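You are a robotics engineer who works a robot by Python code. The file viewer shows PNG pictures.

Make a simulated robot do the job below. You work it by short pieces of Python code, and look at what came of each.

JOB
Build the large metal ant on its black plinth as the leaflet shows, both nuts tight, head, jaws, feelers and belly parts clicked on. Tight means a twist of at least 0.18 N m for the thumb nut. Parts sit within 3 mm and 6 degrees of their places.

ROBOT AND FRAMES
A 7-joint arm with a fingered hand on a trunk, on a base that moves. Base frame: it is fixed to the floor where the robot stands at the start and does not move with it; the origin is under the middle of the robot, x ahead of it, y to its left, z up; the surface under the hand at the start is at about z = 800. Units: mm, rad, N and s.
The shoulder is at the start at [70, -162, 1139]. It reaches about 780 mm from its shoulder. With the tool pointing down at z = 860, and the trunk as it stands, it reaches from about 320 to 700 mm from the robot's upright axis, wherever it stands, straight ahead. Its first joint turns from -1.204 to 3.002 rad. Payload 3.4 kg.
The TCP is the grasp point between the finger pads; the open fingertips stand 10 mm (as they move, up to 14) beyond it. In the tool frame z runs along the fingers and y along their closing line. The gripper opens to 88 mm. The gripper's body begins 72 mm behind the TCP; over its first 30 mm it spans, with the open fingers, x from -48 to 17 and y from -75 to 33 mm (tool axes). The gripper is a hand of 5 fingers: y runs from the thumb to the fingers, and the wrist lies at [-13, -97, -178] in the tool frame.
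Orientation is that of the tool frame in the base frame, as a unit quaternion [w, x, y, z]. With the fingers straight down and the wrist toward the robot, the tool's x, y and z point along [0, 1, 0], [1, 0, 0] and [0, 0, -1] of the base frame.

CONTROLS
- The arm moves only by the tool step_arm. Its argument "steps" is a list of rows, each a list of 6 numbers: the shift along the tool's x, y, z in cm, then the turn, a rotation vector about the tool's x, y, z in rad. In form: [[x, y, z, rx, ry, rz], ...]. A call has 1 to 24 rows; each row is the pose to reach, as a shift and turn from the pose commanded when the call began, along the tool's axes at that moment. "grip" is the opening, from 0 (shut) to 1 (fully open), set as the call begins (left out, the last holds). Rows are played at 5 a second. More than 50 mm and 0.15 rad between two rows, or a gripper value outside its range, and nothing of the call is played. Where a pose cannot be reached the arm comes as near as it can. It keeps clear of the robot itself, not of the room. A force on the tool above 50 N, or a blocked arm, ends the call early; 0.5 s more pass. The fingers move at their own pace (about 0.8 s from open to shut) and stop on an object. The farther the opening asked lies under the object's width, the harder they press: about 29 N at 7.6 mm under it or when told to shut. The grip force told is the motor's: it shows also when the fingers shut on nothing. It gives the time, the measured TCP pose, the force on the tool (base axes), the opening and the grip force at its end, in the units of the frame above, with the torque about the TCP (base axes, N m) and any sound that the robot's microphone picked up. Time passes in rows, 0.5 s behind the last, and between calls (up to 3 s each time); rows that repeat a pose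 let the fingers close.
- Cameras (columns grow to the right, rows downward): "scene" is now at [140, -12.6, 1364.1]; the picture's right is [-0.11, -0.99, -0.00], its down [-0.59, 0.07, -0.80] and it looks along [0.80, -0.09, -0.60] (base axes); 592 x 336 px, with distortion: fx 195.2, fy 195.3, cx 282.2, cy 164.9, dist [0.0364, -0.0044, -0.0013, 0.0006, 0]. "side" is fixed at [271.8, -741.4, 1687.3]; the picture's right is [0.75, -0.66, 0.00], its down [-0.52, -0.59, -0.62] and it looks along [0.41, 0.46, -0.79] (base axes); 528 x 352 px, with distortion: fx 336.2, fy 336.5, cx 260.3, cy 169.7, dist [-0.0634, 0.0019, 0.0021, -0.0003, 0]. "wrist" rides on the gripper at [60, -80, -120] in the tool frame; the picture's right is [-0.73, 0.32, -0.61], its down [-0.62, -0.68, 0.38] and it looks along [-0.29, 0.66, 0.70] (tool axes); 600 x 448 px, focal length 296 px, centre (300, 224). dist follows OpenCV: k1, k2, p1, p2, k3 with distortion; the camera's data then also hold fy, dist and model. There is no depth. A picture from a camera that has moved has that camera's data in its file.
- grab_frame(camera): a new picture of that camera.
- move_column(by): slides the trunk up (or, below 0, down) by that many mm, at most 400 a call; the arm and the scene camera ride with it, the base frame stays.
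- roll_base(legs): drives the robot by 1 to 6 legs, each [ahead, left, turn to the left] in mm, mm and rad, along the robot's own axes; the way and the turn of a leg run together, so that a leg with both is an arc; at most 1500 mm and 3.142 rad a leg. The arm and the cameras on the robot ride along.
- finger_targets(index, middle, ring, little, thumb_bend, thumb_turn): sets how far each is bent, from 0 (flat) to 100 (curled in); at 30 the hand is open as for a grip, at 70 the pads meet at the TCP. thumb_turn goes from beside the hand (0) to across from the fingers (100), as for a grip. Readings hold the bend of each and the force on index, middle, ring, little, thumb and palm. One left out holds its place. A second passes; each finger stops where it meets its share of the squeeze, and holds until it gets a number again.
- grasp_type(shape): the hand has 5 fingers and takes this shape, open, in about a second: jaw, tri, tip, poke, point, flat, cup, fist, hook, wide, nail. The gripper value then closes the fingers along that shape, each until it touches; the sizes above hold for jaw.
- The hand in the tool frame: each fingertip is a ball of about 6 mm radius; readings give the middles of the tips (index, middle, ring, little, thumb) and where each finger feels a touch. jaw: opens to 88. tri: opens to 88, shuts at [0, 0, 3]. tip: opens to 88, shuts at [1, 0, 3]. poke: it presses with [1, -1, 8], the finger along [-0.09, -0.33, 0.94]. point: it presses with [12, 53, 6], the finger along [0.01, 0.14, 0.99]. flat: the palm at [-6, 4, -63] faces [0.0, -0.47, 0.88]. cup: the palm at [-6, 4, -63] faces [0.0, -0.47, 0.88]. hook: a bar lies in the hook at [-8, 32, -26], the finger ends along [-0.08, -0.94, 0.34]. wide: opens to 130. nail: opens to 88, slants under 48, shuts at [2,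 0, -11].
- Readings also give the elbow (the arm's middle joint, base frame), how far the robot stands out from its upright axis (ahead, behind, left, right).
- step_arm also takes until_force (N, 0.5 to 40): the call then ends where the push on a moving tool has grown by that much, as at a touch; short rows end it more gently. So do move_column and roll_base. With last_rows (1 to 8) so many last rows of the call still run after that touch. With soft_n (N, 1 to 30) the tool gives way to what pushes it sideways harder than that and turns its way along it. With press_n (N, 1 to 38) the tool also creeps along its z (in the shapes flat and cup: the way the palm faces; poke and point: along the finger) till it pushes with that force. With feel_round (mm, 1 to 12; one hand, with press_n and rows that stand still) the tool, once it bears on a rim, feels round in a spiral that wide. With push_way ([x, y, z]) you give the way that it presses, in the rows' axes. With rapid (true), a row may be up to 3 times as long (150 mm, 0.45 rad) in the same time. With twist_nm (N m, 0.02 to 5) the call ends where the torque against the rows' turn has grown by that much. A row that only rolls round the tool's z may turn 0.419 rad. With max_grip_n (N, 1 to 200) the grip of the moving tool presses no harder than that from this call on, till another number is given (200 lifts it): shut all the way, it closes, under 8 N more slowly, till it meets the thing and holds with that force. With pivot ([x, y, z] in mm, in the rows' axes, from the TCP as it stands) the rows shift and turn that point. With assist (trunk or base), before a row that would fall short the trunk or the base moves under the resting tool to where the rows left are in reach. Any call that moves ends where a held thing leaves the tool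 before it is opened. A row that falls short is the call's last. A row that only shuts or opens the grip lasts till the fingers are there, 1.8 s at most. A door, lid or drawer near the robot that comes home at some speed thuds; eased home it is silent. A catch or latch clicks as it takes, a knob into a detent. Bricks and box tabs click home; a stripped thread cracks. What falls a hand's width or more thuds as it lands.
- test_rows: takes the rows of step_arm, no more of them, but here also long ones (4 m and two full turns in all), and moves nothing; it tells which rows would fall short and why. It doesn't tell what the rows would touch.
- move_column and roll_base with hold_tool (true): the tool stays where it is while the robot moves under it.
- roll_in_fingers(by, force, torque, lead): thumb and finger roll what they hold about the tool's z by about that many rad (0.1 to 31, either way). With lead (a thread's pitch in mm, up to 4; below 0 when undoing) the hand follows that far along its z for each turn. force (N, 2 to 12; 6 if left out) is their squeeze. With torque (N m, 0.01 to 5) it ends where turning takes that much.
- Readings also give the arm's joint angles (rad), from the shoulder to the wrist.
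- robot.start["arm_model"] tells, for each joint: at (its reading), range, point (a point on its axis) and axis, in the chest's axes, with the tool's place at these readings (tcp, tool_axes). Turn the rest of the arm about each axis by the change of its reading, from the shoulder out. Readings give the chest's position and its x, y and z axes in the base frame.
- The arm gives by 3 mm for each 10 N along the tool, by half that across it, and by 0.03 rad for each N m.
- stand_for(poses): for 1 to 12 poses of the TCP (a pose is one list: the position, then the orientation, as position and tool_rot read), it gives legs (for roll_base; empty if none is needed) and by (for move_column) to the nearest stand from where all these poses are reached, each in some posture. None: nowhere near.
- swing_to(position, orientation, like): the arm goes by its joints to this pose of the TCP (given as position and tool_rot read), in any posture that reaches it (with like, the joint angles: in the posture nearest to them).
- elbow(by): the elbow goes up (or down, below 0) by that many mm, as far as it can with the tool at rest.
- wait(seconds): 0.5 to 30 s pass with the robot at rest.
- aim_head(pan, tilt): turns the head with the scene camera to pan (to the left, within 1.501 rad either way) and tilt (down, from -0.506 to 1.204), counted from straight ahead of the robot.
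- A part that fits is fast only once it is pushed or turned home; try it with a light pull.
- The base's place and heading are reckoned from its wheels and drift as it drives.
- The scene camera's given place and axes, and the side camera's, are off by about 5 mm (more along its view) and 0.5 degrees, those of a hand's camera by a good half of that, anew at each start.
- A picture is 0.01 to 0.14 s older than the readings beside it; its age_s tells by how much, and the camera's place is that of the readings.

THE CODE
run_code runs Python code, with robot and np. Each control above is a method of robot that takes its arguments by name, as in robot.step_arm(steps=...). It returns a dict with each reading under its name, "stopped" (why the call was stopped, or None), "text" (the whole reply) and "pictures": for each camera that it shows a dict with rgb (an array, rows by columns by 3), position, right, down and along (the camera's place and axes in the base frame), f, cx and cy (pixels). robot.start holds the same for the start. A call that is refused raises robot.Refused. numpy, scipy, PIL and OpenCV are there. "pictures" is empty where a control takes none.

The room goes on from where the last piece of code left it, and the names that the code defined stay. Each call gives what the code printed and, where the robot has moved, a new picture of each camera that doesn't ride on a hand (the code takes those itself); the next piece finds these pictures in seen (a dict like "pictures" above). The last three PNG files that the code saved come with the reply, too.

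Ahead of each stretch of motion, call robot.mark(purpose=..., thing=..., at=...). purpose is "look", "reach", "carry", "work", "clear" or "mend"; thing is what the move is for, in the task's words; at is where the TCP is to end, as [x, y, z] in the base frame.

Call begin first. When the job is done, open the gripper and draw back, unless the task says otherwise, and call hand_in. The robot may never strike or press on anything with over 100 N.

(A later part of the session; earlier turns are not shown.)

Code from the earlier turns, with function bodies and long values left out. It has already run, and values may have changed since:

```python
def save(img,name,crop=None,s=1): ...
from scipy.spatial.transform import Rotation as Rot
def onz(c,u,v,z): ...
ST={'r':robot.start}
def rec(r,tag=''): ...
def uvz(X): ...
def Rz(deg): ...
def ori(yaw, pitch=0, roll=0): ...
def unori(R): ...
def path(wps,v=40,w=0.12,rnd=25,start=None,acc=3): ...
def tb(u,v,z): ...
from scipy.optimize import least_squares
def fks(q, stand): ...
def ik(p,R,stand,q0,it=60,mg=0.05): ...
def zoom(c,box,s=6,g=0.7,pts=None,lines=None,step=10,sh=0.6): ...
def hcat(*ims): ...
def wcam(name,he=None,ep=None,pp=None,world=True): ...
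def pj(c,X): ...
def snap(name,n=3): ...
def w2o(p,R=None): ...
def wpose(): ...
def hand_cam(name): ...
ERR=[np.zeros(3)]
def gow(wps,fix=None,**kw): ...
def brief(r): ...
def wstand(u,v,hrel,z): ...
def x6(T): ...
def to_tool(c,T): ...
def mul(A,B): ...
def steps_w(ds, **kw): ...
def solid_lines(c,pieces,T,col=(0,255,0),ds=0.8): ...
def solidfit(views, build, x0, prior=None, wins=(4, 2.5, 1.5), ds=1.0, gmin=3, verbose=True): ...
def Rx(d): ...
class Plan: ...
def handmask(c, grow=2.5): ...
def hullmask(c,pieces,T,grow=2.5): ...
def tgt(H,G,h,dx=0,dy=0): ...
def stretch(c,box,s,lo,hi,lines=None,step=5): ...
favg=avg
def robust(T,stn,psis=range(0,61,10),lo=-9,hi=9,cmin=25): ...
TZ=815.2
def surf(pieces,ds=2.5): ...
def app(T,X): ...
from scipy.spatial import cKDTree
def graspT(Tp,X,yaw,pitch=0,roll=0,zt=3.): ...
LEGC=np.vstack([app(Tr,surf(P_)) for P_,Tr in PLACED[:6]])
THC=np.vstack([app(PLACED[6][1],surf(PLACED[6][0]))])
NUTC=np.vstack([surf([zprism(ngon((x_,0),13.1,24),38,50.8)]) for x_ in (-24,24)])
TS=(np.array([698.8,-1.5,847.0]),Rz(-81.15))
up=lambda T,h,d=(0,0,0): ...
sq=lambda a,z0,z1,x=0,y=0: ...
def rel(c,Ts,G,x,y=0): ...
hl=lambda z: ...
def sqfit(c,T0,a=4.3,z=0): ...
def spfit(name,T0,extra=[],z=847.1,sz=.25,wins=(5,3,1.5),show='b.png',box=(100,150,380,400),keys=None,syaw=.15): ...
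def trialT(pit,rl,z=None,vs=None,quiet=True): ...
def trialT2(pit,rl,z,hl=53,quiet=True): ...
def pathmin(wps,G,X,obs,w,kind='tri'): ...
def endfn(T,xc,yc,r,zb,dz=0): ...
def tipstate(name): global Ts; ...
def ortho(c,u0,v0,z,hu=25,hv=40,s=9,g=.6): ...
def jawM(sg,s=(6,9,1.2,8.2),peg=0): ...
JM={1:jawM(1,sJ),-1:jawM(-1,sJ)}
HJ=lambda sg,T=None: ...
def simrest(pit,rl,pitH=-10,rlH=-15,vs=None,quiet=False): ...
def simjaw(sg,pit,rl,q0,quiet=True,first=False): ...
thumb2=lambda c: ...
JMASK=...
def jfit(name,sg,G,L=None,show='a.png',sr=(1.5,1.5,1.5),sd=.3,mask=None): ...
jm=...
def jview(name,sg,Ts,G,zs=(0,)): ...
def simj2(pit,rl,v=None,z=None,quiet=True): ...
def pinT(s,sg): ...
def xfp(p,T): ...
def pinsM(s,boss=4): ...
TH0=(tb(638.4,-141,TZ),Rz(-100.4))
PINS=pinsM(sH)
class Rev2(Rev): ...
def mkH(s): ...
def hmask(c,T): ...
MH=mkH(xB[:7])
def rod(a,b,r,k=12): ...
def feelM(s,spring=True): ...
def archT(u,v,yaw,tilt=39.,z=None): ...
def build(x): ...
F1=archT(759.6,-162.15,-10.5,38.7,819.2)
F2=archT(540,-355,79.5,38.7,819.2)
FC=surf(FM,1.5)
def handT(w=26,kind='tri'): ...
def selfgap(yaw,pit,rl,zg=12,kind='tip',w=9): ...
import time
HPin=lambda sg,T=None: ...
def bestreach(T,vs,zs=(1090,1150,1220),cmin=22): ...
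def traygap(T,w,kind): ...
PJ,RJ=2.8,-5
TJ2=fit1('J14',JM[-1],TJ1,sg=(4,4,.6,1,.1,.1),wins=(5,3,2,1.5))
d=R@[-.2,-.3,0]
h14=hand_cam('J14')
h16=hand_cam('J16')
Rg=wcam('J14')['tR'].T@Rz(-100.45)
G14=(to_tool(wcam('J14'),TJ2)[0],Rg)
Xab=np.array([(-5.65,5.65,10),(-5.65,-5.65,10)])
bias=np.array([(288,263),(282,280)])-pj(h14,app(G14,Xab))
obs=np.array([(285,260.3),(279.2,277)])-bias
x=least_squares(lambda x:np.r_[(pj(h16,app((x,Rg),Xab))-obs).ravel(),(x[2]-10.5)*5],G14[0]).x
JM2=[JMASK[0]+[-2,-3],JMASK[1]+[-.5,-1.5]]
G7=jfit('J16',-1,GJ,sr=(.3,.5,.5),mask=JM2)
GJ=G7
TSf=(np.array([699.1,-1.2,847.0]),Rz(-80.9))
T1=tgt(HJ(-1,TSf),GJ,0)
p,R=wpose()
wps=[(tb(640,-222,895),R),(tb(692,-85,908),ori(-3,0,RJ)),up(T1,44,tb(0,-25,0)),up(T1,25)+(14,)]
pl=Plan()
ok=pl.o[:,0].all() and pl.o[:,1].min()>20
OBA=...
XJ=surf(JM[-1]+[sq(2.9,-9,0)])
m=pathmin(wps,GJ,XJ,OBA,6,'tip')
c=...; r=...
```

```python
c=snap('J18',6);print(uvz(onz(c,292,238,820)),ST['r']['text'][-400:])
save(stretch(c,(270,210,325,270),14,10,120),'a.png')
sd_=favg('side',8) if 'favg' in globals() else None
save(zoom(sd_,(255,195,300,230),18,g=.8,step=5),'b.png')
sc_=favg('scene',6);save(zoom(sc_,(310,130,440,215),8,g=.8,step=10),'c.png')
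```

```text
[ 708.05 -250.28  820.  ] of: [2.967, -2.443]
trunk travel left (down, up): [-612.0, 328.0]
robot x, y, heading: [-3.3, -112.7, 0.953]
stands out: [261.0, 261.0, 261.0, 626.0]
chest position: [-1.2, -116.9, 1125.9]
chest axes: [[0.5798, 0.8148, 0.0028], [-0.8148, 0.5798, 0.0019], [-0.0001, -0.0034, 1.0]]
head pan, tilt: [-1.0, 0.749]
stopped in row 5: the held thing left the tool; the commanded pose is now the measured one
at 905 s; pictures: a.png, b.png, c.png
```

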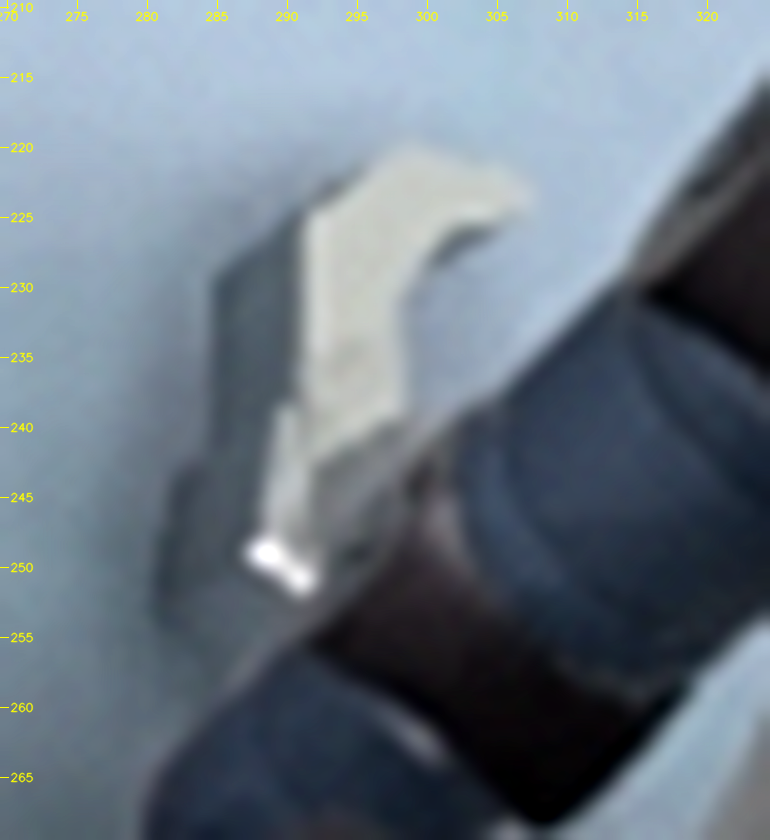

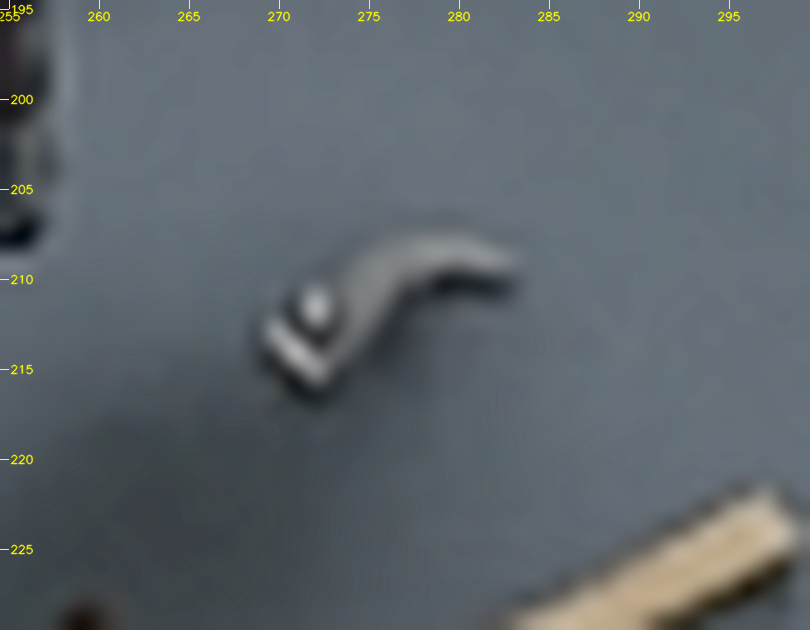

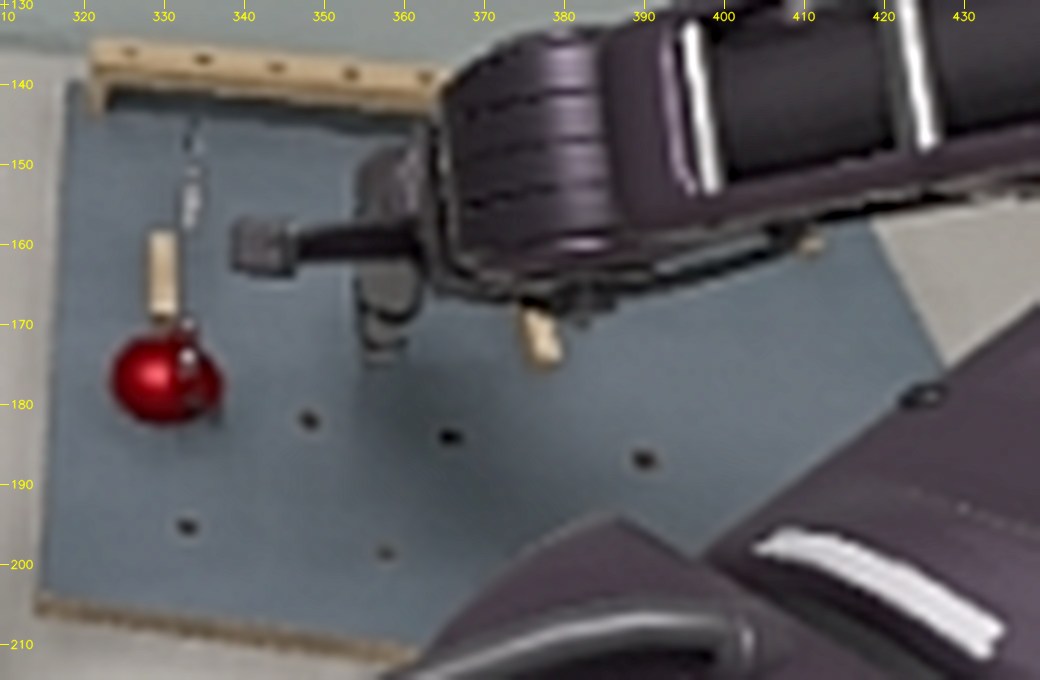

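```python
JP=JM[-1]+[sq(2.9,-9,0)]
UD=lambda u,v,hd,z=TZ:(tb(u,v,z+10),Rz(hd)@Rx(180) if np.allclose(Rx(180),np.diag([1,-1,-1]),atol=1e-6) else None)
c=wcam('J18');print(Rx(180).round(1))
pts=np.array([(19.75,-7.07,.44),(31.5,.05,.44),(35,11.3,.44),(-5.65,-5.65,10),(-5.65,-5.65,0)]);uv=np.array([(291.2,224.8),(298.5,219.8),(307.5,223.3),(280.5,253.5),(287.8,249.3)])
x=least_squares(lambda x:(pj(c,app(UD(*x),pts))-uv).ravel(),[697,-254,-10]);print(x.x,np.abs(x.fun).max());TU=UD(*x.x)
m=[np.array([[280,270],[283,262],[292,252],[304,238],[330,205],[360,260]])]
x=solidfit([(c,m)],lambda x:[(JP,UD(*x))],x.x,lambda y:(y-x.x)/3,wins=(3,2,1.5),ds=.6);TU=UD(*x);xU=x
save(hcat(zoom(c,(270,210,325,270),10),zoom(c,(270,210,325,270),10,lines=solid_lines(c,JP,TU))),'a.png')
```

```text
[[ 1.  0.  0.]
 [ 0. -1. -0.]
 [ 0.  0. -1.]]
[ 696.14 -252.73    1.23] 0.6575902454290201
solidfit n [305] median 0.32 
  x [ 696.03 -252.58    0.24] 
  sd [0.16 0.12 0.37]
at 905 s; pictures: a.png
```

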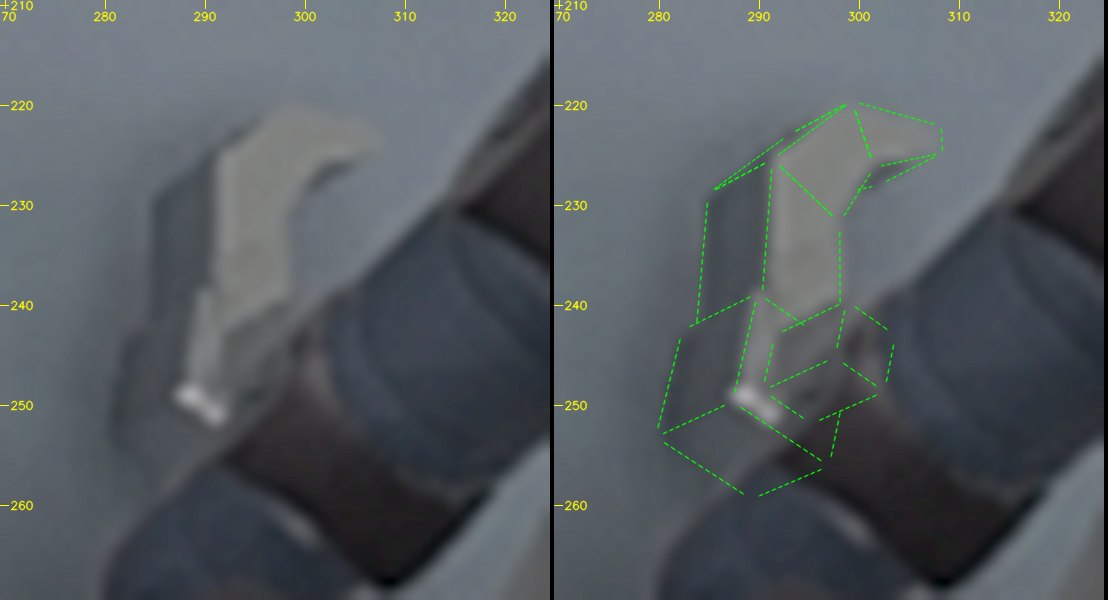

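```python
def gflip(Tp,X,th,pit=0):
    # closing line across the hub; tool x toward the blade; th: lean of the wrist toward the blade (deg)
    hd=x6(Tp)[3];R=ori(hd-90,pit,-th);return (app(Tp,X)-R[:,2]*3,R)
for th in (25,30,35,40,45):
    T=gflip(TU,(1.5,0,3),th);o=[]
    for v in (-300,-250,-200,-150,-116,-50):
        for z in (950,1000,1060,1126):
            stn=wstand(28,v,66.8,z);m=robust(T,stn,psis=range(0,91,15))
            if m[0]>0: o.append((round(m[0],2),v,z,m[1],m[2].round(1).tolist()))
    o.sort(key=lambda a:-a[0]);print(th,uvz(app(T,[(-13,-97,-178)])[0]).round(),o[:3],[a for a in o if a[1]==-116][:2])
```

```text
25 [ 743. -145.  992.] [(0.05, -150, 1060, 0, [-1.0, 2.1, -0.5, 0.8, -0.7, 1.4, -1.6])] []
30 [ 757. -142.  985.] [] []
35 [ 771. -139.  978.] [] []
40 [ 784. -137.  969.] [] []
45 [ 796. -135.  959.] [] []
at 905 s; pictures: none, as the robot has not moved
```

```python
def boxc(u0,u1,v0,v1,z0,z1): return np.array([tb(a,b,z_) for a in np.linspace(u0,u1,int((u1-u0)/3)+2) for b in np.linspace(v0,v1,int((v1-v0)/3)+2) for z_ in (z0,(z0+z1)/2,z1)])
TRAYO={'head':app(TH0,np.vstack([MH.cloud(20,40),surf(PINS)])),'f1':app(F1,FC),'f2':app(F2,FC),'rails':np.vstack([boxc(685,741,-153,-143,815,828),boxc(685,741,-323,-313,815,828)]),'posts':np.vstack([boxc(577,585,-424,-416,815,835),boxc(628,636,-424,-416,815,835)])}
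tTR=cKDTree(np.vstack(list(TRAYO.values())))
def obsgap(T,w=18):
    S,lab=handT(w,'tip');X=app(T,S[:,:3]);d=tTR.query(X)[0]-S[:,3];i=d.argmin();return round(d[i],1),lab[i]
def Gth(P,Y,th,h=7.3,pit=0): R=ori(Y,pit,-th);return (tb(P[0],P[1],TZ+h)-R[:,2]*3,R)
def simflip(P,Y,v=None,z=None,th0=-10,quiet=True,th=(47,-45,54)):
    pl=Plan();p,R=pl.pose();res=[]
    if v is not None: pl.stn[:2]=wstand(28,v,64,0)[:2]
    if z is not None: pl.stn[3]=z
    def st(wps,l): pl.go(wps,l,quiet=quiet);res.append((pl.o[:,0].all(),pl.o[:,1].min(),pl.o[:,2].min(),pl.o[:,3].min()));return pl.o[:,0].all()
    A=Gth((697,-252.4),-89.8,th0)
    ok=st([up(A,45),A],'pick0') and st([up(A,8),up(Gth(P,Y,th0),8),Gth(P,Y,th0)],'turn') and st([Gth(P,Y,th[0])],'lean') and st([up(Gth(P,Y,0),10),Gth(P,Y,th[1])],'flip') and st([up(Gth(P,Y,-20),35),up(Gth(P,Y,th[2]),35),Gth(P,Y,th[2])],'regrip')
    if ok:
        B=graspT(HJ(-1,TSf),(1,0,6),90,0,90-th[2]);st([up(Gth(P,Y,th[2]),50),(tb(700,-100,915),ori(5,0,10)),up(B,40),B],'place')
    res=np.array(res,float);return len(res),bool(res[:,0].all()),res[:,1].min().round(),res[:,2].round(2).tolist(),res[:,3].min().round(2)
for P in ((696,-253),(700,-370),(620,-300),(660,-250)):
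    for Y in (-55,-40,-25,-10,10):
        g=[obsgap(Gth(P,Y,t)) for t in (54,-45)]
        if min(a[0] for a in g)<8: print(P,Y,'blocked',g);continue
        print(P,Y,g,simflip(P,Y))
```

```text
(696, -253) -55 [(np.float64(28.1), 'cam'), (np.float64(12.0), 'ring')] (3, False, np.float64(59.0), [0.1, 0.18, 0.02], np.float64(0.66))
(696, -253) -40 blocked [(np.float64(30.0), 'thumb'), (np.float64(-0.6), 'little')]
(696, -253) -25 blocked [(np.float64(8.0), 'cam'), (np.float64(-5.6), 'little')]
(696, -253) -10 blocked [(np.float64(-0.1), 'cam'), (np.float64(-5.3), 'little')]
(696, -253) 10 blocked [(np.float64(23.3), 'palm'), (np.float64(0.3), 'little')]
(700, -370) -55 blocked [(np.float64(6.0), 'thumb'), (np.float64(9.6), 'edge')]
(700, -370) -40 blocked [(np.float64(7.0), 'thumb'), (np.float64(18.5), 'edge')]
(700, -370) -25 [(np.float64(11.8), 'thumb'), (np.float64(26.4), 'thumb')] (6, True, np.float64(60.0), [0.1, 0.18, 0.38, 0.02, 0.03, 0.11], np.float64(0.0))
(700, -370) -10 [(np.float64(9.5), 'index'), (np.float64(26.5), 'thumb')] (4, False, np.float64(96.0), [0.1, 0.18, 0.25, 0.02], np.float64(0.02))
(700, -370) 10 blocked [(np.float64(6.9), 'index'), (np.float64(34.6), 'index')]
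(620, -300) -55 blocked [(np.float64(-14.9), 'cam'), (np.float64(9.7), 'edge')]
(620, -300) -40 blocked [(np.float64(-10.1), 'cam'), (np.float64(17.7), 'thumb')]
(620, -300) -25 [(np.float64(25.5), 'cam'), (np.float64(24.3), 'thumb')] (6, True, np.float64(61.0), [0.1, 0.1, 0.1, 0.1, 0.1, 0.1], np.float64(0.01))
(620, -300) -10 [(np.float64(43.9), 'thumb'), (np.float64(25.3), 'edge')] (6, True, np.float64(63.0), [0.1, 0.1, 0.1, 0.13, 0.1, 0.1], np.float64(0.0))
(620, -300) 10 [(np.float64(28.0), 'thumb'), (np.float64(22.8), 'edge')] (3, False, np.float64(96.0), [0.1, 0.1, 0.02], np.float64(0.01))
(660, -250) -55 [(np.float64(20.9), 'thumb'), (np.float64(22.8), 'edge')] (4, False, np.float64(56.0), [0.1, 0.18, 0.1, 0.02], np.float64(0.5))
(660, -250) -40 blocked [(np.float64(7.5), 'palm'), (np.float64(22.0), 'wrist')]
(660, -250) -25 blocked [(np.float64(6.1), 'palm'), (np.float64(17.9), 'ring')]
(660, -250) -10 blocked [(np.float64(9.6), 'palm'), (np.float64(3.4), 'little')]
(660, -250) 10 blocked [(np.float64(17.6), 'palm'), (np.float64(2.0), 'little')]
at 905 s; pictures: none, as the robot has not moved
```

```python
t0=time.time();out=[]
for P in ((620,-300),(605,-260),(700,-372),(670,-372)):
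    for Y in (-45,-30,-15,0):
        g=min(obsgap(Gth(P,Y,t))[0] for t in (54,-45))
        if g<8: continue
        for v in (None,-220):
            for z in (None,1200):
                o=simflip(P,Y,v,z)
                if o[1]: out.append((round(float(o[4]),2),min(o[3][1:]),P,Y,v,z,g,o[2],o[3]))
out.sort(key=lambda a:-min(a[0],a[1]*2))
for a in out[:14]: print(a)
print(time.time()-t0)
```

```text
(0.04, 0.1, (605, -260), -15, -220, None, np.float64(18.2), np.float64(31.0), [0.1, 0.1, 0.1, 0.1, 0.1, 0.1])
(0.02, 0.1, (620, -300), -15, None, None, np.float64(26.2), np.float64(62.0), [0.1, 0.1, 0.1, 0.11, 0.1, 0.1])
(0.02, 0.05, (605, -260), 0, None, None, np.float64(26.1), np.float64(37.0), [0.1, 0.1, 0.05, 0.05, 0.1, 0.1])
(0.02, 0.1, (700, -372), -30, -220, None, np.float64(10.3), np.float64(107.0), [0.1, 0.1, 0.11, 0.1, 0.1, 0.14])
(0.02, 0.1, (670, -372), -15, -220, None, np.float64(11.3), np.float64(105.0), [0.1, 0.1, 0.1, 0.1, 0.11, 0.17])
(0.01, 0.1, (620, -300), -15, -220, None, np.float64(26.2), np.float64(62.0), [0.1, 0.1, 0.1, 0.1, 0.1, 0.1])
(0.01, 0.1, (620, -300), 0, -220, None, np.float64(24.4), np.float64(71.0), [0.1, 0.1, 0.1, 0.1, 0.1, 0.1])
(0.01, 0.1, (605, -260), -15, None, None, np.float64(18.2), np.float64(24.0), [0.1, 0.1, 0.1, 0.1, 0.1, 0.11])
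(0.01, 0.1, (605, -260), 0, -220, None, np.float64(26.1), np.float64(37.0), [0.1, 0.1, 0.1, 0.1, 0.1, 0.1])
(0.0, 0.02, (620, -300), 0, None, None, np.float64(24.4), np.float64(71.0), [0.1, 0.1, 0.02, 0.02, 0.08, 0.1])
(0.0, 0.1, (700, -372), -30, None, None, np.float64(10.3), np.float64(61.0), [0.1, 0.18, 0.4, 0.1, 0.1, 0.11])
(0.0, 0.1, (700, -372), -15, -220, None, np.float64(11.3), np.float64(107.0), [0.1, 0.1, 0.1, 0.1, 0.1, 0.12])
(0.0, 0.02, (670, -372), 0, -220, None, np.float64(8.9), np.float64(104.0), [0.1, 0.1, 0.1, 0.02, 0.04, 0.19])
34.82561016082764
at 905 s; pictures: none, as the robot has not moved
```

```python
print(simflip((620,-300),-20,quiet=False));print(simflip((700,-372),-28,quiet=False))
def trace(q0,wps,stn=None):
    pl=Plan(q0,stn);o,T,R,_=fks(pl.q,pl.stn);P=path([w2o(w[0],w[1]) for w in wps],start=(T,R),v=20,w=0.1,acc=5);q=pl.q;out=[]
    for p,R in P:
        q,ok=ik(p,R,pl.stn,q,mg=.1);out.append(np.r_[q,ok])
    return np.array(out)
```

```text
pick0    ok clr  96 mg 0.10 |q6| 0.66 [ 0.99  1.84 -1.7   1.5  -2.    1.23 -0.63] psi 53 clr 124 [ 696. -253.  825.] [-90.   0.  10.]
turn     ok clr 124 mg 0.10 |q6| 0.25 [ 1.1   2.31 -2.09  1.8  -2.76  0.25 -1.14] psi 40 clr 194 [ 620. -300.  825.] [-20.  -0.  10.]
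lean     ok clr  93 mg 0.10 |q6| 0.26 [ 0.54  1.87 -1.59  1.87 -2.42  1.3  -1.53] psi 34 clr 93 [ 620. -298.  825.] [-20.  -0. -47.]
flip     ok clr  93 mg 0.10 |q6| 0.03 [ 1.52  2.44 -2.32  1.46 -2.73 -0.41 -1.1 ] psi 51 clr 223 [ 620. -302.  825.] [-20.   0.  45.]
regrip   ok clr  77 mg 0.10 |q6| 0.01 [-0.05  1.83 -1.14  1.83 -2.34  1.31 -1.47] psi 24 clr 79 [ 620. -298.  824.] [-20.  -0. -54.]
place    ok clr  61 mg 0.10 |q6| 0.12 [-0.47  1.89 -0.66  1.36 -1.95 -0.44 -1.42] psi 24 clr 85 [713.  15. 855.] [ 9.  0. 36.]
(6, True, np.float64(61.0), [0.1, 0.1, 0.1, 0.1, 0.1, 0.1], np.float64(0.01))
pick0    ok clr  96 mg 0.10 |q6| 0.66 [ 0.99  1.84 -1.7   1.5  -2.    1.23 -0.63] psi 53 clr 124 [ 696. -253.  825.] [-90.   0.  10.]
turn     ok clr 124 mg 0.18 |q6| 0.02 [ 0.89  2.04 -2.18  1.28 -2.21 -0.1  -1.32] psi 19 clr 197 [ 700. -372.  825.] [-28.  -0.  10.]
lean     ok clr 132 mg 0.39 |q6| 0.03 [ 0.24  1.77 -1.44  1.31 -2.12  0.96 -1.77] psi 22 clr 132 [ 701. -370.  825.] [-28.  -0. -47.]
flip     ok clr 133 mg 0.08 |q6| 0.03 [ 1.68  2.22 -2.49  0.86 -2.76 -0.65 -0.84] psi 46 clr 206 [ 699. -374.  825.] [-28.   0.  45.]
regrip   ok clr  61 mg 0.09 |q6| 0.01 [-1.05  1.93 -0.67  1.26 -1.79  0.72 -1.64] psi -11 clr 64 [ 701. -370.  824.] [-28.   0. -54.]
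place    ok clr  65 mg 0.11 |q6| 0.01 [-0.23  1.81 -0.75  1.36 -2.23 -0.33 -1.26] psi 34 clr 93 [713.  15. 855.] [ 9.  0. 36.]
(6, True, np.float64(61.0), [0.1, 0.18, 0.39, 0.08, 0.09, 0.11], np.float64(0.01))
at 905 s; pictures: none, as the robot has not moved
```

```python
PF,YF=(620,-305),-20
print(simflip(PF,YF),obsgap(Gth(PF,YF,54)),obsgap(Gth(PF,YF,-45)))
A=Gth((696.8,-252.4),-89.8,-8,7.2,3.)
robot.mark(purpose='mend',thing='right jaw',at=[float(a) for a in w2o(A[0])]);ERR[0]=np.zeros(3);p,R=wpose()
wps=[(up(A,55,tb(-25,8,0))[0],ori(-55,3,4)),up(A,42,tb(-5,0,0)),up(A,27)+(12,)]
r=gow(wps,grip=0.27,fix=0)
c=snap('J19');x=solidfit([(c,handmask(c))],lambda x:[(JP,UD(*x))],xU,lambda y:(y-xU)/3,wins=(7,4,2,1.5),ds=.6);TU=UD(*x);xU=x
save(hcat(zoom(c,(215,225,325,335),5.5,g=.55),zoom(c,(215,225,325,335),5.5,g=.55,lines=solid_lines(c,JP,TU))),'a.png');print(r['fingertips'])
```

```text
(6, True, np.float64(65.0), [0.1, 0.1, 0.1, 0.1, 0.1, 0.1], np.float64(0.01)) (np.float64(38.5), 'index') (np.float64(24.1), 'edge')
t 908.6 F [-0.3, 1.5, 0.8] T [0.01, -0.03, -0.02] w 23.8 ff 0.1 [0.0, 0.0, 0.0, 0.1, 0.0, 0.0] q [0.606, 1.883, -1.377, 1.545, -1.909, 1.251, -0.625]
   world [ 639.12 -377.21  852.6 ] [-90.27   3.21   7.97] err [ 1.72 -0.02  0.23] psi 47 clear 114
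solidfit n [211] median 0.21 
  x [ 696.06 -253.32    1.99] 
  sd [0.09 0.14 0.4 ]
[[0.2, 18.5, 3.7], [-7.1, -2.9, -39.0], [-21.0, -6.3, -45.4], [-30.5, -7.0, -52.4], [0.3, -18.3, 2.2]]
at 909 s; pictures: scene, side, a.png
```

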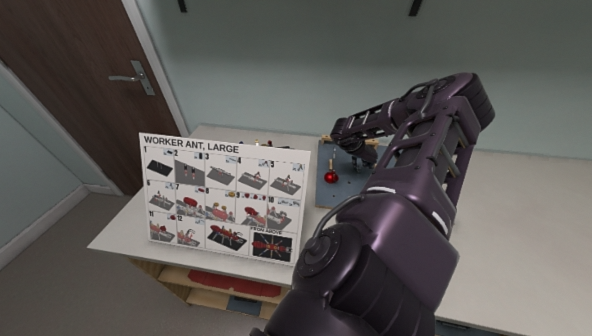

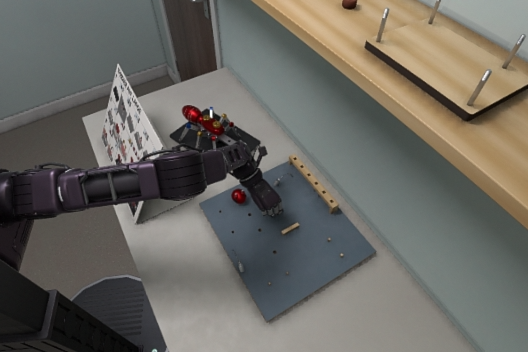

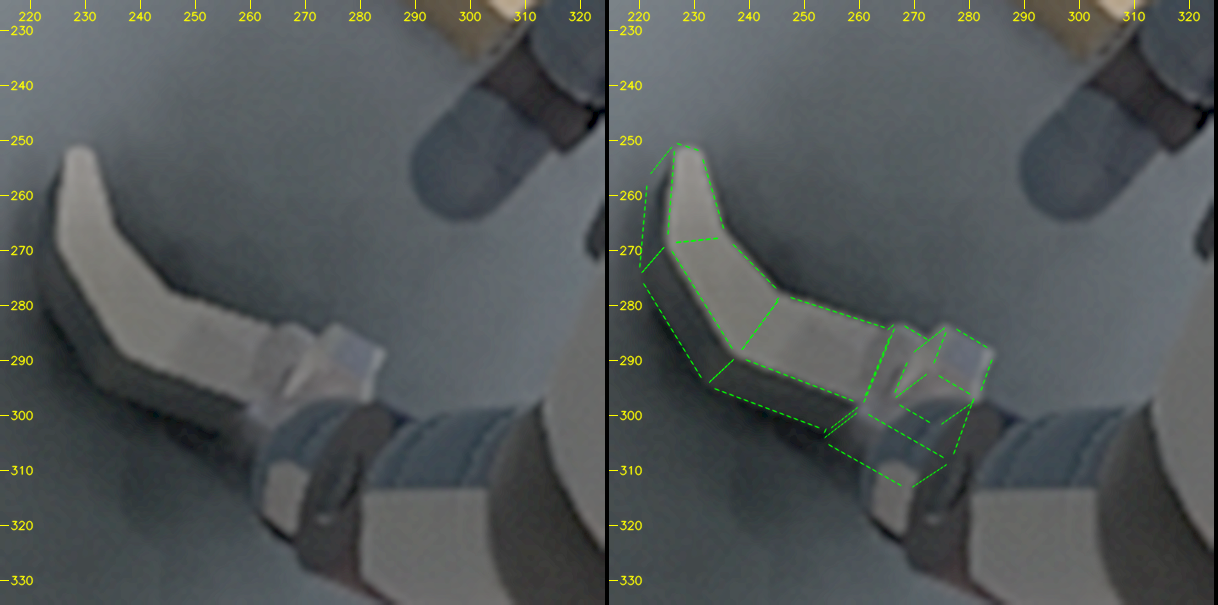

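```python
def down_to(T,uf=3.5,extra=(.8,1.6,2.4),way=None):
    p,R=wpose();d=T[0]-p;rv=Rot.from_matrix(R.T@T[1]).as_rotvec();w=np.array([0,0,-1.]) if way is None else way;dl=d-w*(d@w);da=w*(d@w);L=abs(d@w)
    fr=[(.5,.2),(1,.5),(1,.75),(1,1-3/L),(1,1-1.3/L),(1,1)]
    rows=[np.r_[R.T@(dl*a+da*b)/10,rv*a] for a,b in fr]+[np.r_[R.T@(d+w*e)/10,rv] for e in extra]
    r=rec(robot.step_arm(steps=[[float(a) for a in x] for x in rows],until_force=uf));brief(r);ERR[0]=np.zeros(3);p1,R1=wpose();print('   moved',p1-p,'asked',d,unori(R1));return r
R_=ori(xU[2]-90,3,8);A=(app(TU,(.8,0,2.9))-R_[:,2]*3,R_)
r=down_to(A)
c=snap('J20');x=solidfit([(c,handmask(c))],lambda x:[(JP,UD(*x))],np.r_[xU,TZ],lambda y:(y-np.r_[xU,TZ])/[3,3,3,.7],wins=(5,3,2,1.5),ds=.6);TU=UD(*x);xU=x[:3]
save(hcat(zoom(c,(225,215,335,325),5.5,g=.55),zoom(c,(225,215,335,325),5.5,g=.55,lines=solid_lines(c,JP,TU))),'a.png');print(r['fingertips'],app(to_tool(c,TU),(0,0,3)),x6(to_tool(c,TU)))
```

```text
t 911.1 F [-0.1, 0.2, 3.5] T [0.1, 0.0, 0.02] w 23.0 ff 0.2 [0.0, 0.0, 0.0, 0.0, 3.4, 0.0] q [0.581, 1.845, -1.433, 1.532, -1.941, 1.166, -0.593]
   > touch: [-, -, -, -, [-5.5, -20.3, 8.6]]
   > stopped in row 9: the force on the tool changed by as much as was asked; the commanded pose now lies on the row's line, as far along as the tool got
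   moved [ -3.83   1.3  -26.6 ] asked [ -1.82  -0.77 -27.33] [-88.2    3.13   8.02]
solidfit n [263] median 0.29 
  x [ 694.81 -250.79    1.87  815.26] 
  sd [0.07 0.33 0.35 0.42]
[[0.2, 18.5, 3.7], [-7.1, -2.9, -39.0], [-21.0, -6.3, -45.4], [-30.5, -7.0, -52.4], [-0.4, -17.8, 2.2]] [ 0.37 -0.65  3.8 ] [ 0.79 -0.49  0.83 -0.07 -8.02  3.14]
at 911 s; pictures: scene, side, a.png
```

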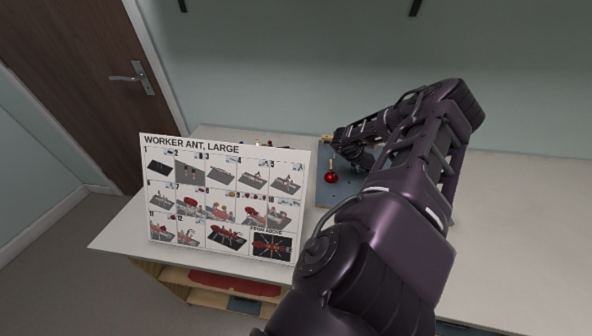

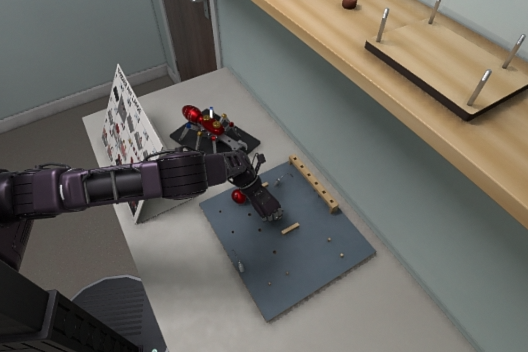

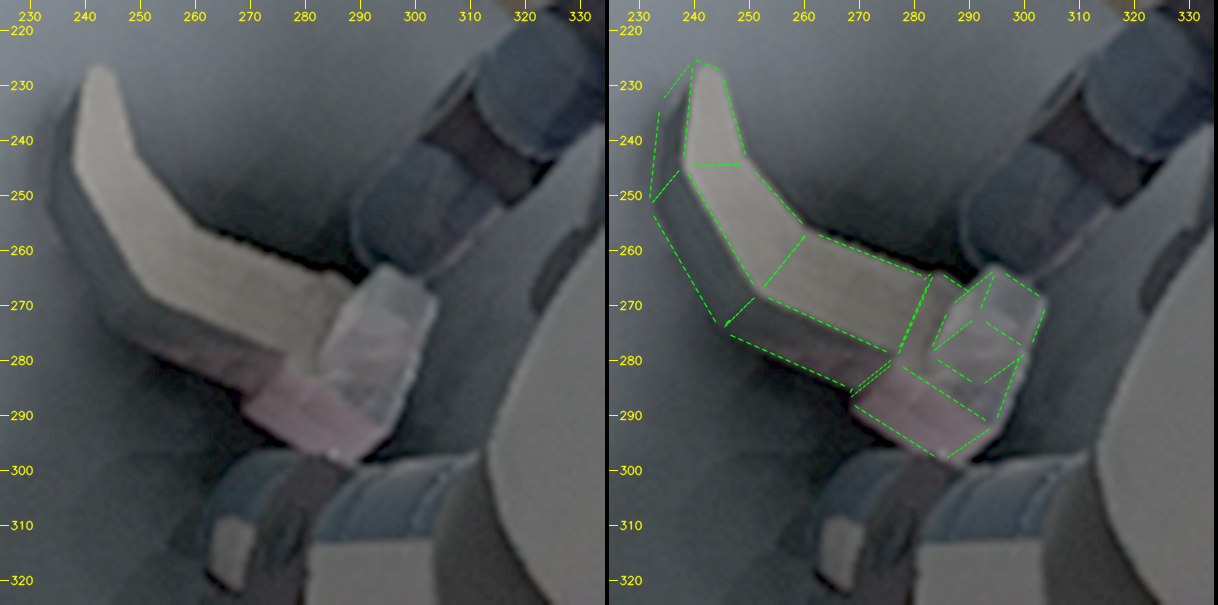

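```python
def handfit(name,pieces,G,cen,sd=.4,sr=(3,3,3),sp=1.5,mask=None,wins=(4,2.5,1.5),show='a.png',box=(225,215,335,325),gmin=1.5,extra=[]):
    h=hand_cam(name);cen=np.array(cen,float);C=app(G,cen);d=C-h['position'];d/=np.linalg.norm(d)
    def mk(x): R=G[1]@Rot.from_euler('ZYX',x[3:6],degrees=True).as_matrix();return (C+x[:3]-R@cen,R)
    m=(pinchmask(h) if mask is None else mask)+list(extra)
    x=solidfit([(h,m)],lambda x:[(pieces,mk(x))],np.zeros(6),lambda x:np.r_[x[:3]/sp,x[:3]@d/sd,x[3:6]/np.array(sr)],wins=wins,ds=.6,gmin=gmin,verbose=False)
    print('handfit',x.round(2),'centre',app(mk(x),cen).round(2),x6(mk(x))[3:].round(1));s=600/(box[2]-box[0])
    if show: save(hcat(zoom(h,box,s,g=.55),zoom(h,box,s,g=.55,lines=solid_lines(h,pieces,mk(x),ds=.6)+[(np.vstack([k,k[:1]]),(255,120,0)) for k in m])),show)
    return mk(x)
def pinchmask(h):
    t=np.array(h['r']['fingertips']);k=pj(h,[0,t[4][1],2.3])-pj(h,[0,-9.6,2.3]);k2=pj(h,[.3,t[0][1],3.5])-pj(h,[.3,10,3.5])
    return [np.array([[266,302],[268,289],[273,283],[282,280],[291,276],[296,281],[316,279],[318,273],[345,243],[400,220],[420,333],[326,331],[316,327],[309,320],[266,312]])+k,np.array([[300,235],[282,260],[290,265],[297,273],[303,274],[330,250]])+k2]
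G0=to_tool(c,TU);p,R=wpose();d=R@[0.2,-.4,0];d[2]=.6
r=steps_w([d]*8,grip=0.,max_grip_n=5.5);print(r['fingertips'])
c=snap('J21');GU=handfit('J21',JP,G0,(0,0,3))
```

```text
t 913.4 F [-1.4, -0.6, 0.0] T [0.01, 0.0, -0.01] w 3.9 ff 5.3 [6.1, 0.0, 0.1, 0.0, 6.1, 0.0] q [0.581, 1.845, -1.431, 1.536, -1.943, 1.171, -0.59]
   > mean force: [-0.07, -0.04, 0.09]
   > touch: [[1.2, 6.8, 4.3], -, -, -, [0.1, -6.0, 3.6]]
   moved [0.09 0.4  0.2 ] world [ 635.38 -375.5   826.2 ] [-88.19   3.01   7.91] clear 115
[[1.1, 9.6, 3.5], [-7.0, -1.7, -48.5], [-21.0, -4.5, -54.3], [-29.4, -5.7, -57.5], [-0.2, -10.1, 2.6]]
handfit [ 0.06  0.47 -0.36 -1.85 -3.04 -0.4 ] centre [ 0.43 -0.18  3.44] [ -2.1 -11.    3. ]
at 913 s; pictures: scene, side, a.png
```

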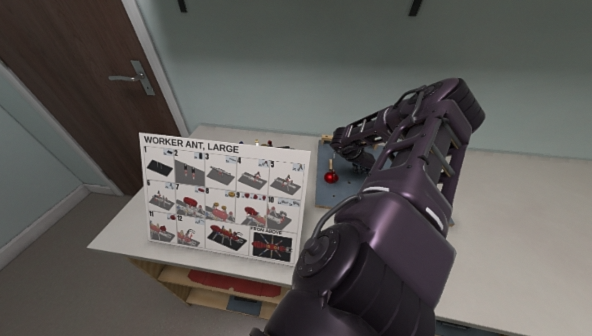

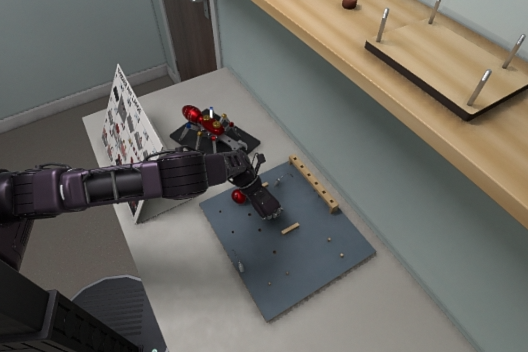

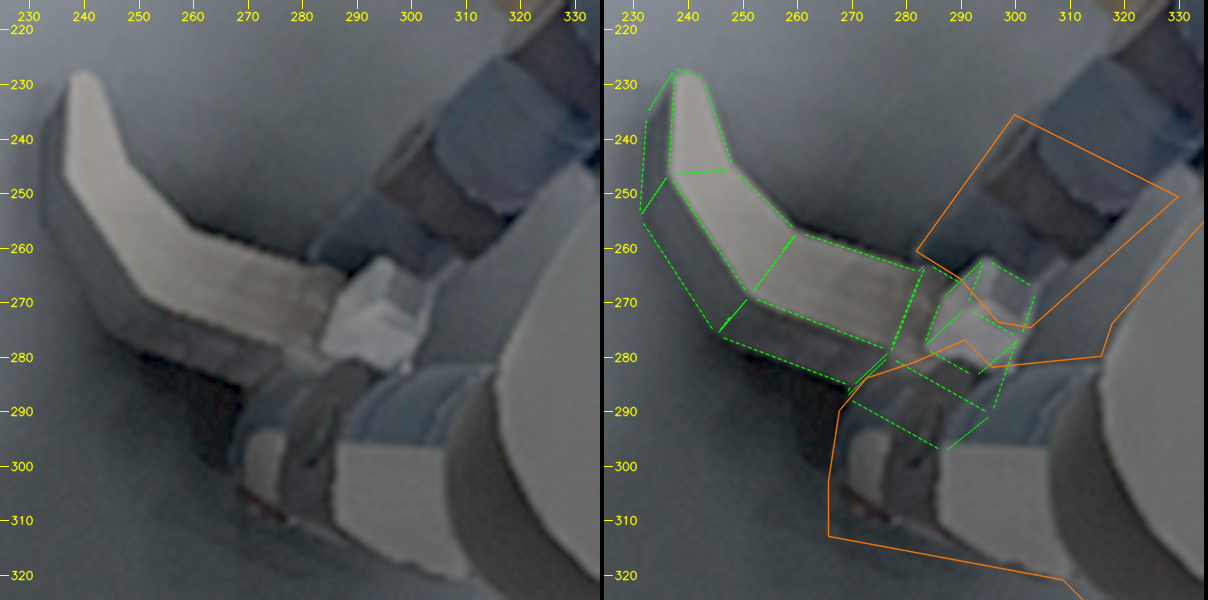

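```python
p,R=wpose();z0=p[2];R2=ori(YF,3,8);Pt=np.r_[tb(*PF,0)[:2],z0];ERR[0]=np.zeros(3)
robot.mark(purpose='mend',thing='right jaw',at=[float(a) for a in w2o(Pt)])
r=gow([(p+[0,0,9],R,4),(Pt+[0,0,10],R2,14,.12),(Pt+[0,0,4],R2,4)],fix=0)
if not r['stopped']:
    r=steps_w([(0,0,-z) for z in (1.3,2.6,3.6,4.5,5.4,6.2)],until_force=3.5)
c=snap('J22');GU=handfit('J22',JP,GU,(0,0,3));TU=mul((c['tp'],c['tR']),GU);print(uvz(TU[0]),x6(TU)[3:],r['fingertips'])
```

```text
t 916.9 F [0.1, -0.2, 1.3] T [-0.01, 0.0, -0.03] w 3.9 ff 5.6 [5.9, 0.0, 0.0, 0.2, 5.8, 0.0] q [1.154, 2.363, -2.096, 1.845, -2.817, 0.319, -1.176]
   > touch: [[1.2, 6.7, 4.4], -, -, -, [0.4, -5.9, 2.1]]
   world [ 554.66 -415.56  829.7 ] [-19.77   3.12   8.01] err [ 2.05 -0.8  -0.5 ] psi 43 clear 193
t 918.6 F [0.2, 0.5, 1.0] T [-0.01, 0.02, 0.01] w 3.9 ff 5.1 [6.0, 0.1, 0.0, 0.0, 7.7, 0.1] q [1.227, 2.389, -2.096, 1.84, -2.684, 0.342, -1.361]
   > touch: [[0.1, 6.2, 4.3], -, -, -, [0.3, -7.4, 3.9]]
   > stopped in row 6: the force on the tool changed by as much as was asked; the commanded pose now lies on the row's line, as far along as the tool got
   moved [ 0.12 -0.7  -3.5 ] world [ 554.78 -416.25  826.2 ] [-19.77   3.12   8.01] clear 195
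handfit [ 0.35  0.08 -0.04  1.23  1.07  0.53] centre [ 0.78 -0.1   3.4 ] [-0.8 -9.9  3.3]
[ 622.71 -304.69  825.94] [  70.92    1.97 -179.92] [[1.1, 9.6, 3.5], [-7.0, -1.7, -48.5], [-21.0, -4.5, -54.3], [-31.6, -4.8, -58.9], [1.0, -10.4, 2.7]]
at 919 s; pictures: scene, side, a.png
```

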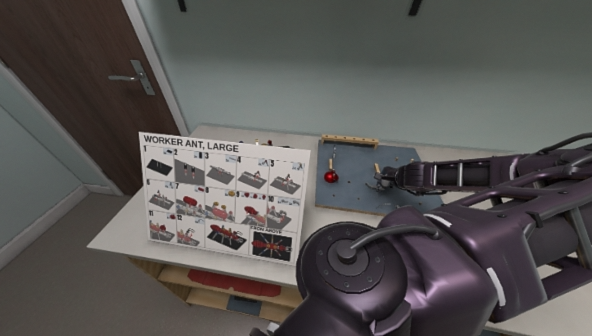

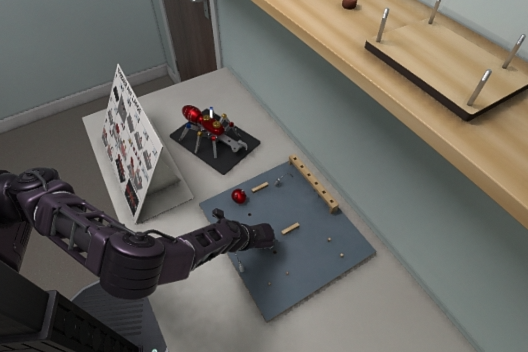

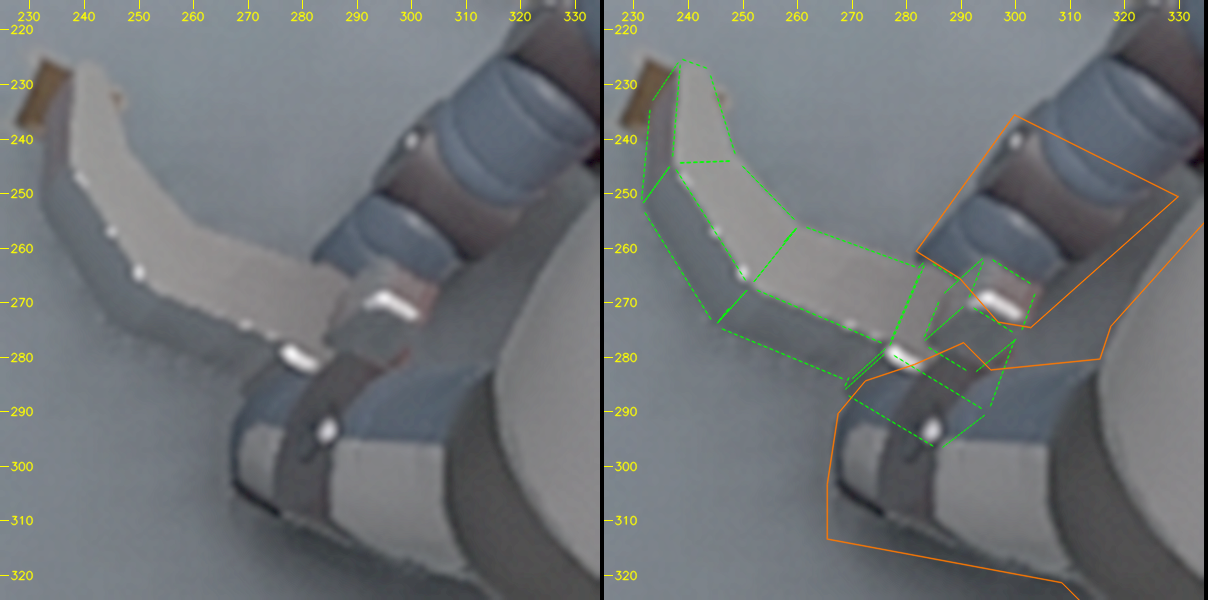

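```python
p,R=wpose();hd=x6(TU)[3];TU=UD(*uvz(TU[0])[:2],hd)
def gA(th,h=0,X=(2,0,3)): R_=ori(hd-90,3,-th);return (app(TU,X)-R_[:,2]*3+[0,0,h],R_)
wps=[(p+[0,0,1],R,.6),gA(-5,5)+(3,),gA(20,6),gA(47,6)];pl=Plan();pl.go([w[:2] for w in wps]);pl.go([gA(47)]);ERR[0]=np.zeros(3)
r=gow(wps,grip=0.26,fix=0,w=.1)
c=snap('J23');x0=np.r_[uvz(TU[0])[:2],hd,TZ];x=solidfit([(c,handmask(c))],lambda x:[(JP,UD(*x))],x0,lambda y:(y-x0)/[3,3,3,.7],wins=(6,4,2,1.5),ds=.6);TU=UD(*x);hd=x[2]
save(hcat(zoom(c,(225,195,345,325),5,g=.55),zoom(c,(225,195,345,325),5,g=.55,lines=solid_lines(c,JP,TU))),'a.png');print(r['fingertips'],app(to_tool(c,TU),(2,0,3)),x6(to_tool(c,TU)))
```

```text
go       ok clr  92 mg 0.10 |q6| 0.35 [ 0.49  1.89 -1.57  1.9  -2.47  1.31 -1.46] psi 32 clr 92 [ 623. -301.  830.] [-19.   3. -47.]
go       ok clr  92 mg 0.10 |q6| 1.31 [ 0.49  1.87 -1.57  1.88 -2.48  1.31 -1.45] psi 32 clr 94 [ 623. -301.  824.] [-19.   3. -47.]
t 922.7 F [-0.3, -0.1, -0.3] T [0.02, 0.04, -0.01] w 22.6 ff 0.1 [0.0, 0.1, 0.1, 0.0, 0.1, 0.0] q [0.733, 1.904, -1.744, 1.923, -2.524, 1.375, -1.511]
   world [ 556.96 -411.4   829.2 ] [-19.     3.08 -47.09] err [ 0.36 -0.4  -1.04] psi 37 clear 91
solidfit n [274] median 0.42 
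  x [ 622.45 -303.83   73.28  815.97] 
  sd [0.28 0.62 0.47 0.2 ]
[[0.0, 18.6, 4.4], [-6.8, -3.2, -40.1], [-21.0, -6.0, -46.1], [-31.2, -6.9, -51.5], [-0.3, -19.0, 1.8]] [ 3.75 -1.18  5.04] [ 0.19 -0.94  4.47 -3.35 47.16  0.62]
at 923 s; pictures: scene, side, a.png
```

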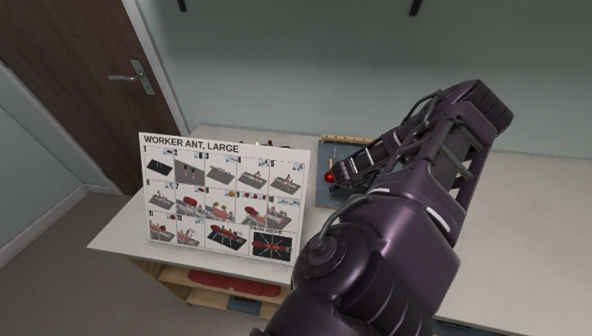

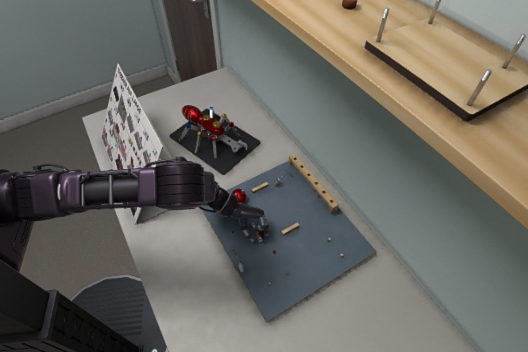

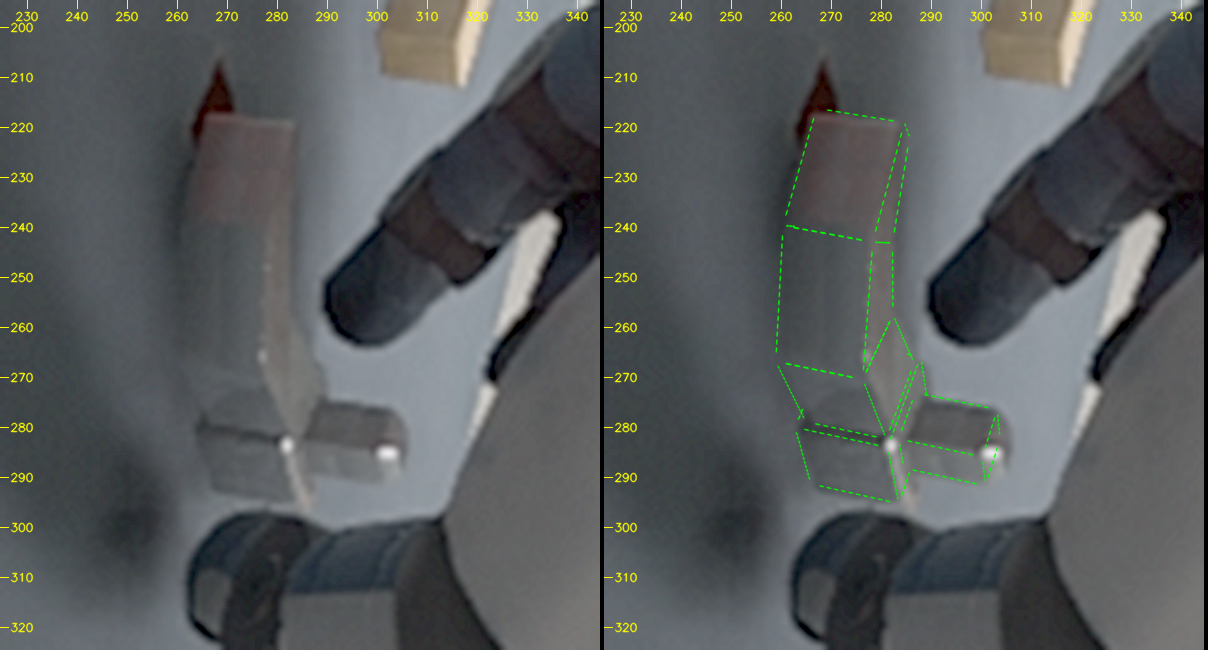

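```python
p,R=wpose();d=R@np.array([3.2,-.8,2.0]);print(d)
r=steps_w([d*[.6,.6,.35],d*[1,1,.65],d*[1,1,.9],d+[0,0,-.5],d+[0,0,-1.3],d+[0,0,-2]],until_force=3.5)
c=snap('J24');x0=np.r_[uvz(TU[0])[:2],71.5,TZ+.5];x=solidfit([(c,handmask(c))],lambda x:[(JP,UD(*x))],x0,lambda y:(y-x0)/[1.5,1.5,.7,.7],wins=(5,3,2,1.5),ds=.6);TU=UD(*x)
save(hcat(zoom(c,(225,195,345,325),5,g=.55),zoom(c,(225,195,345,325),5,g=.55,lines=solid_lines(c,JP,TU))),'a.png');print(r['fingertips'],app(to_tool(c,TU),(2,0,3)),x6(to_tool(c,TU)))
```

```text
[-0.33  0.87 -3.74]
t 924.3 F [-0.7, -0.8, 0.7] T [0.0, 0.05, 0.02] w 22.6 ff 0.0 [0.1, 0.0, 0.0, 0.1, 1.3, 0.0] q [0.522, 1.878, -1.614, 1.913, -2.501, 1.33, -1.429]
   > touch: [-, -, -, -, [1.8, -20.2, 10.3]]
   moved [-2.84  1.63 -5.6 ] world [ 554.12 -409.77  823.6 ] [-19.02   3.26 -47.08] clear 92
solidfit n [219] median 0.42 
  x [ 621.13 -304.88   71.89  815.54] 
  sd [0.3  0.63 0.37 0.18]
[[0.0, 18.6, 4.4], [-6.8, -3.2, -40.1], [-21.0, -6.0, -46.1], [-31.2, -6.9, -51.5], [-0.9, -18.1, 1.9]] [-1.2   1.21  2.95] [-4.75  1.41  2.38 -1.34 47.13  2.28]
at 924 s; pictures: scene, side, a.png
```

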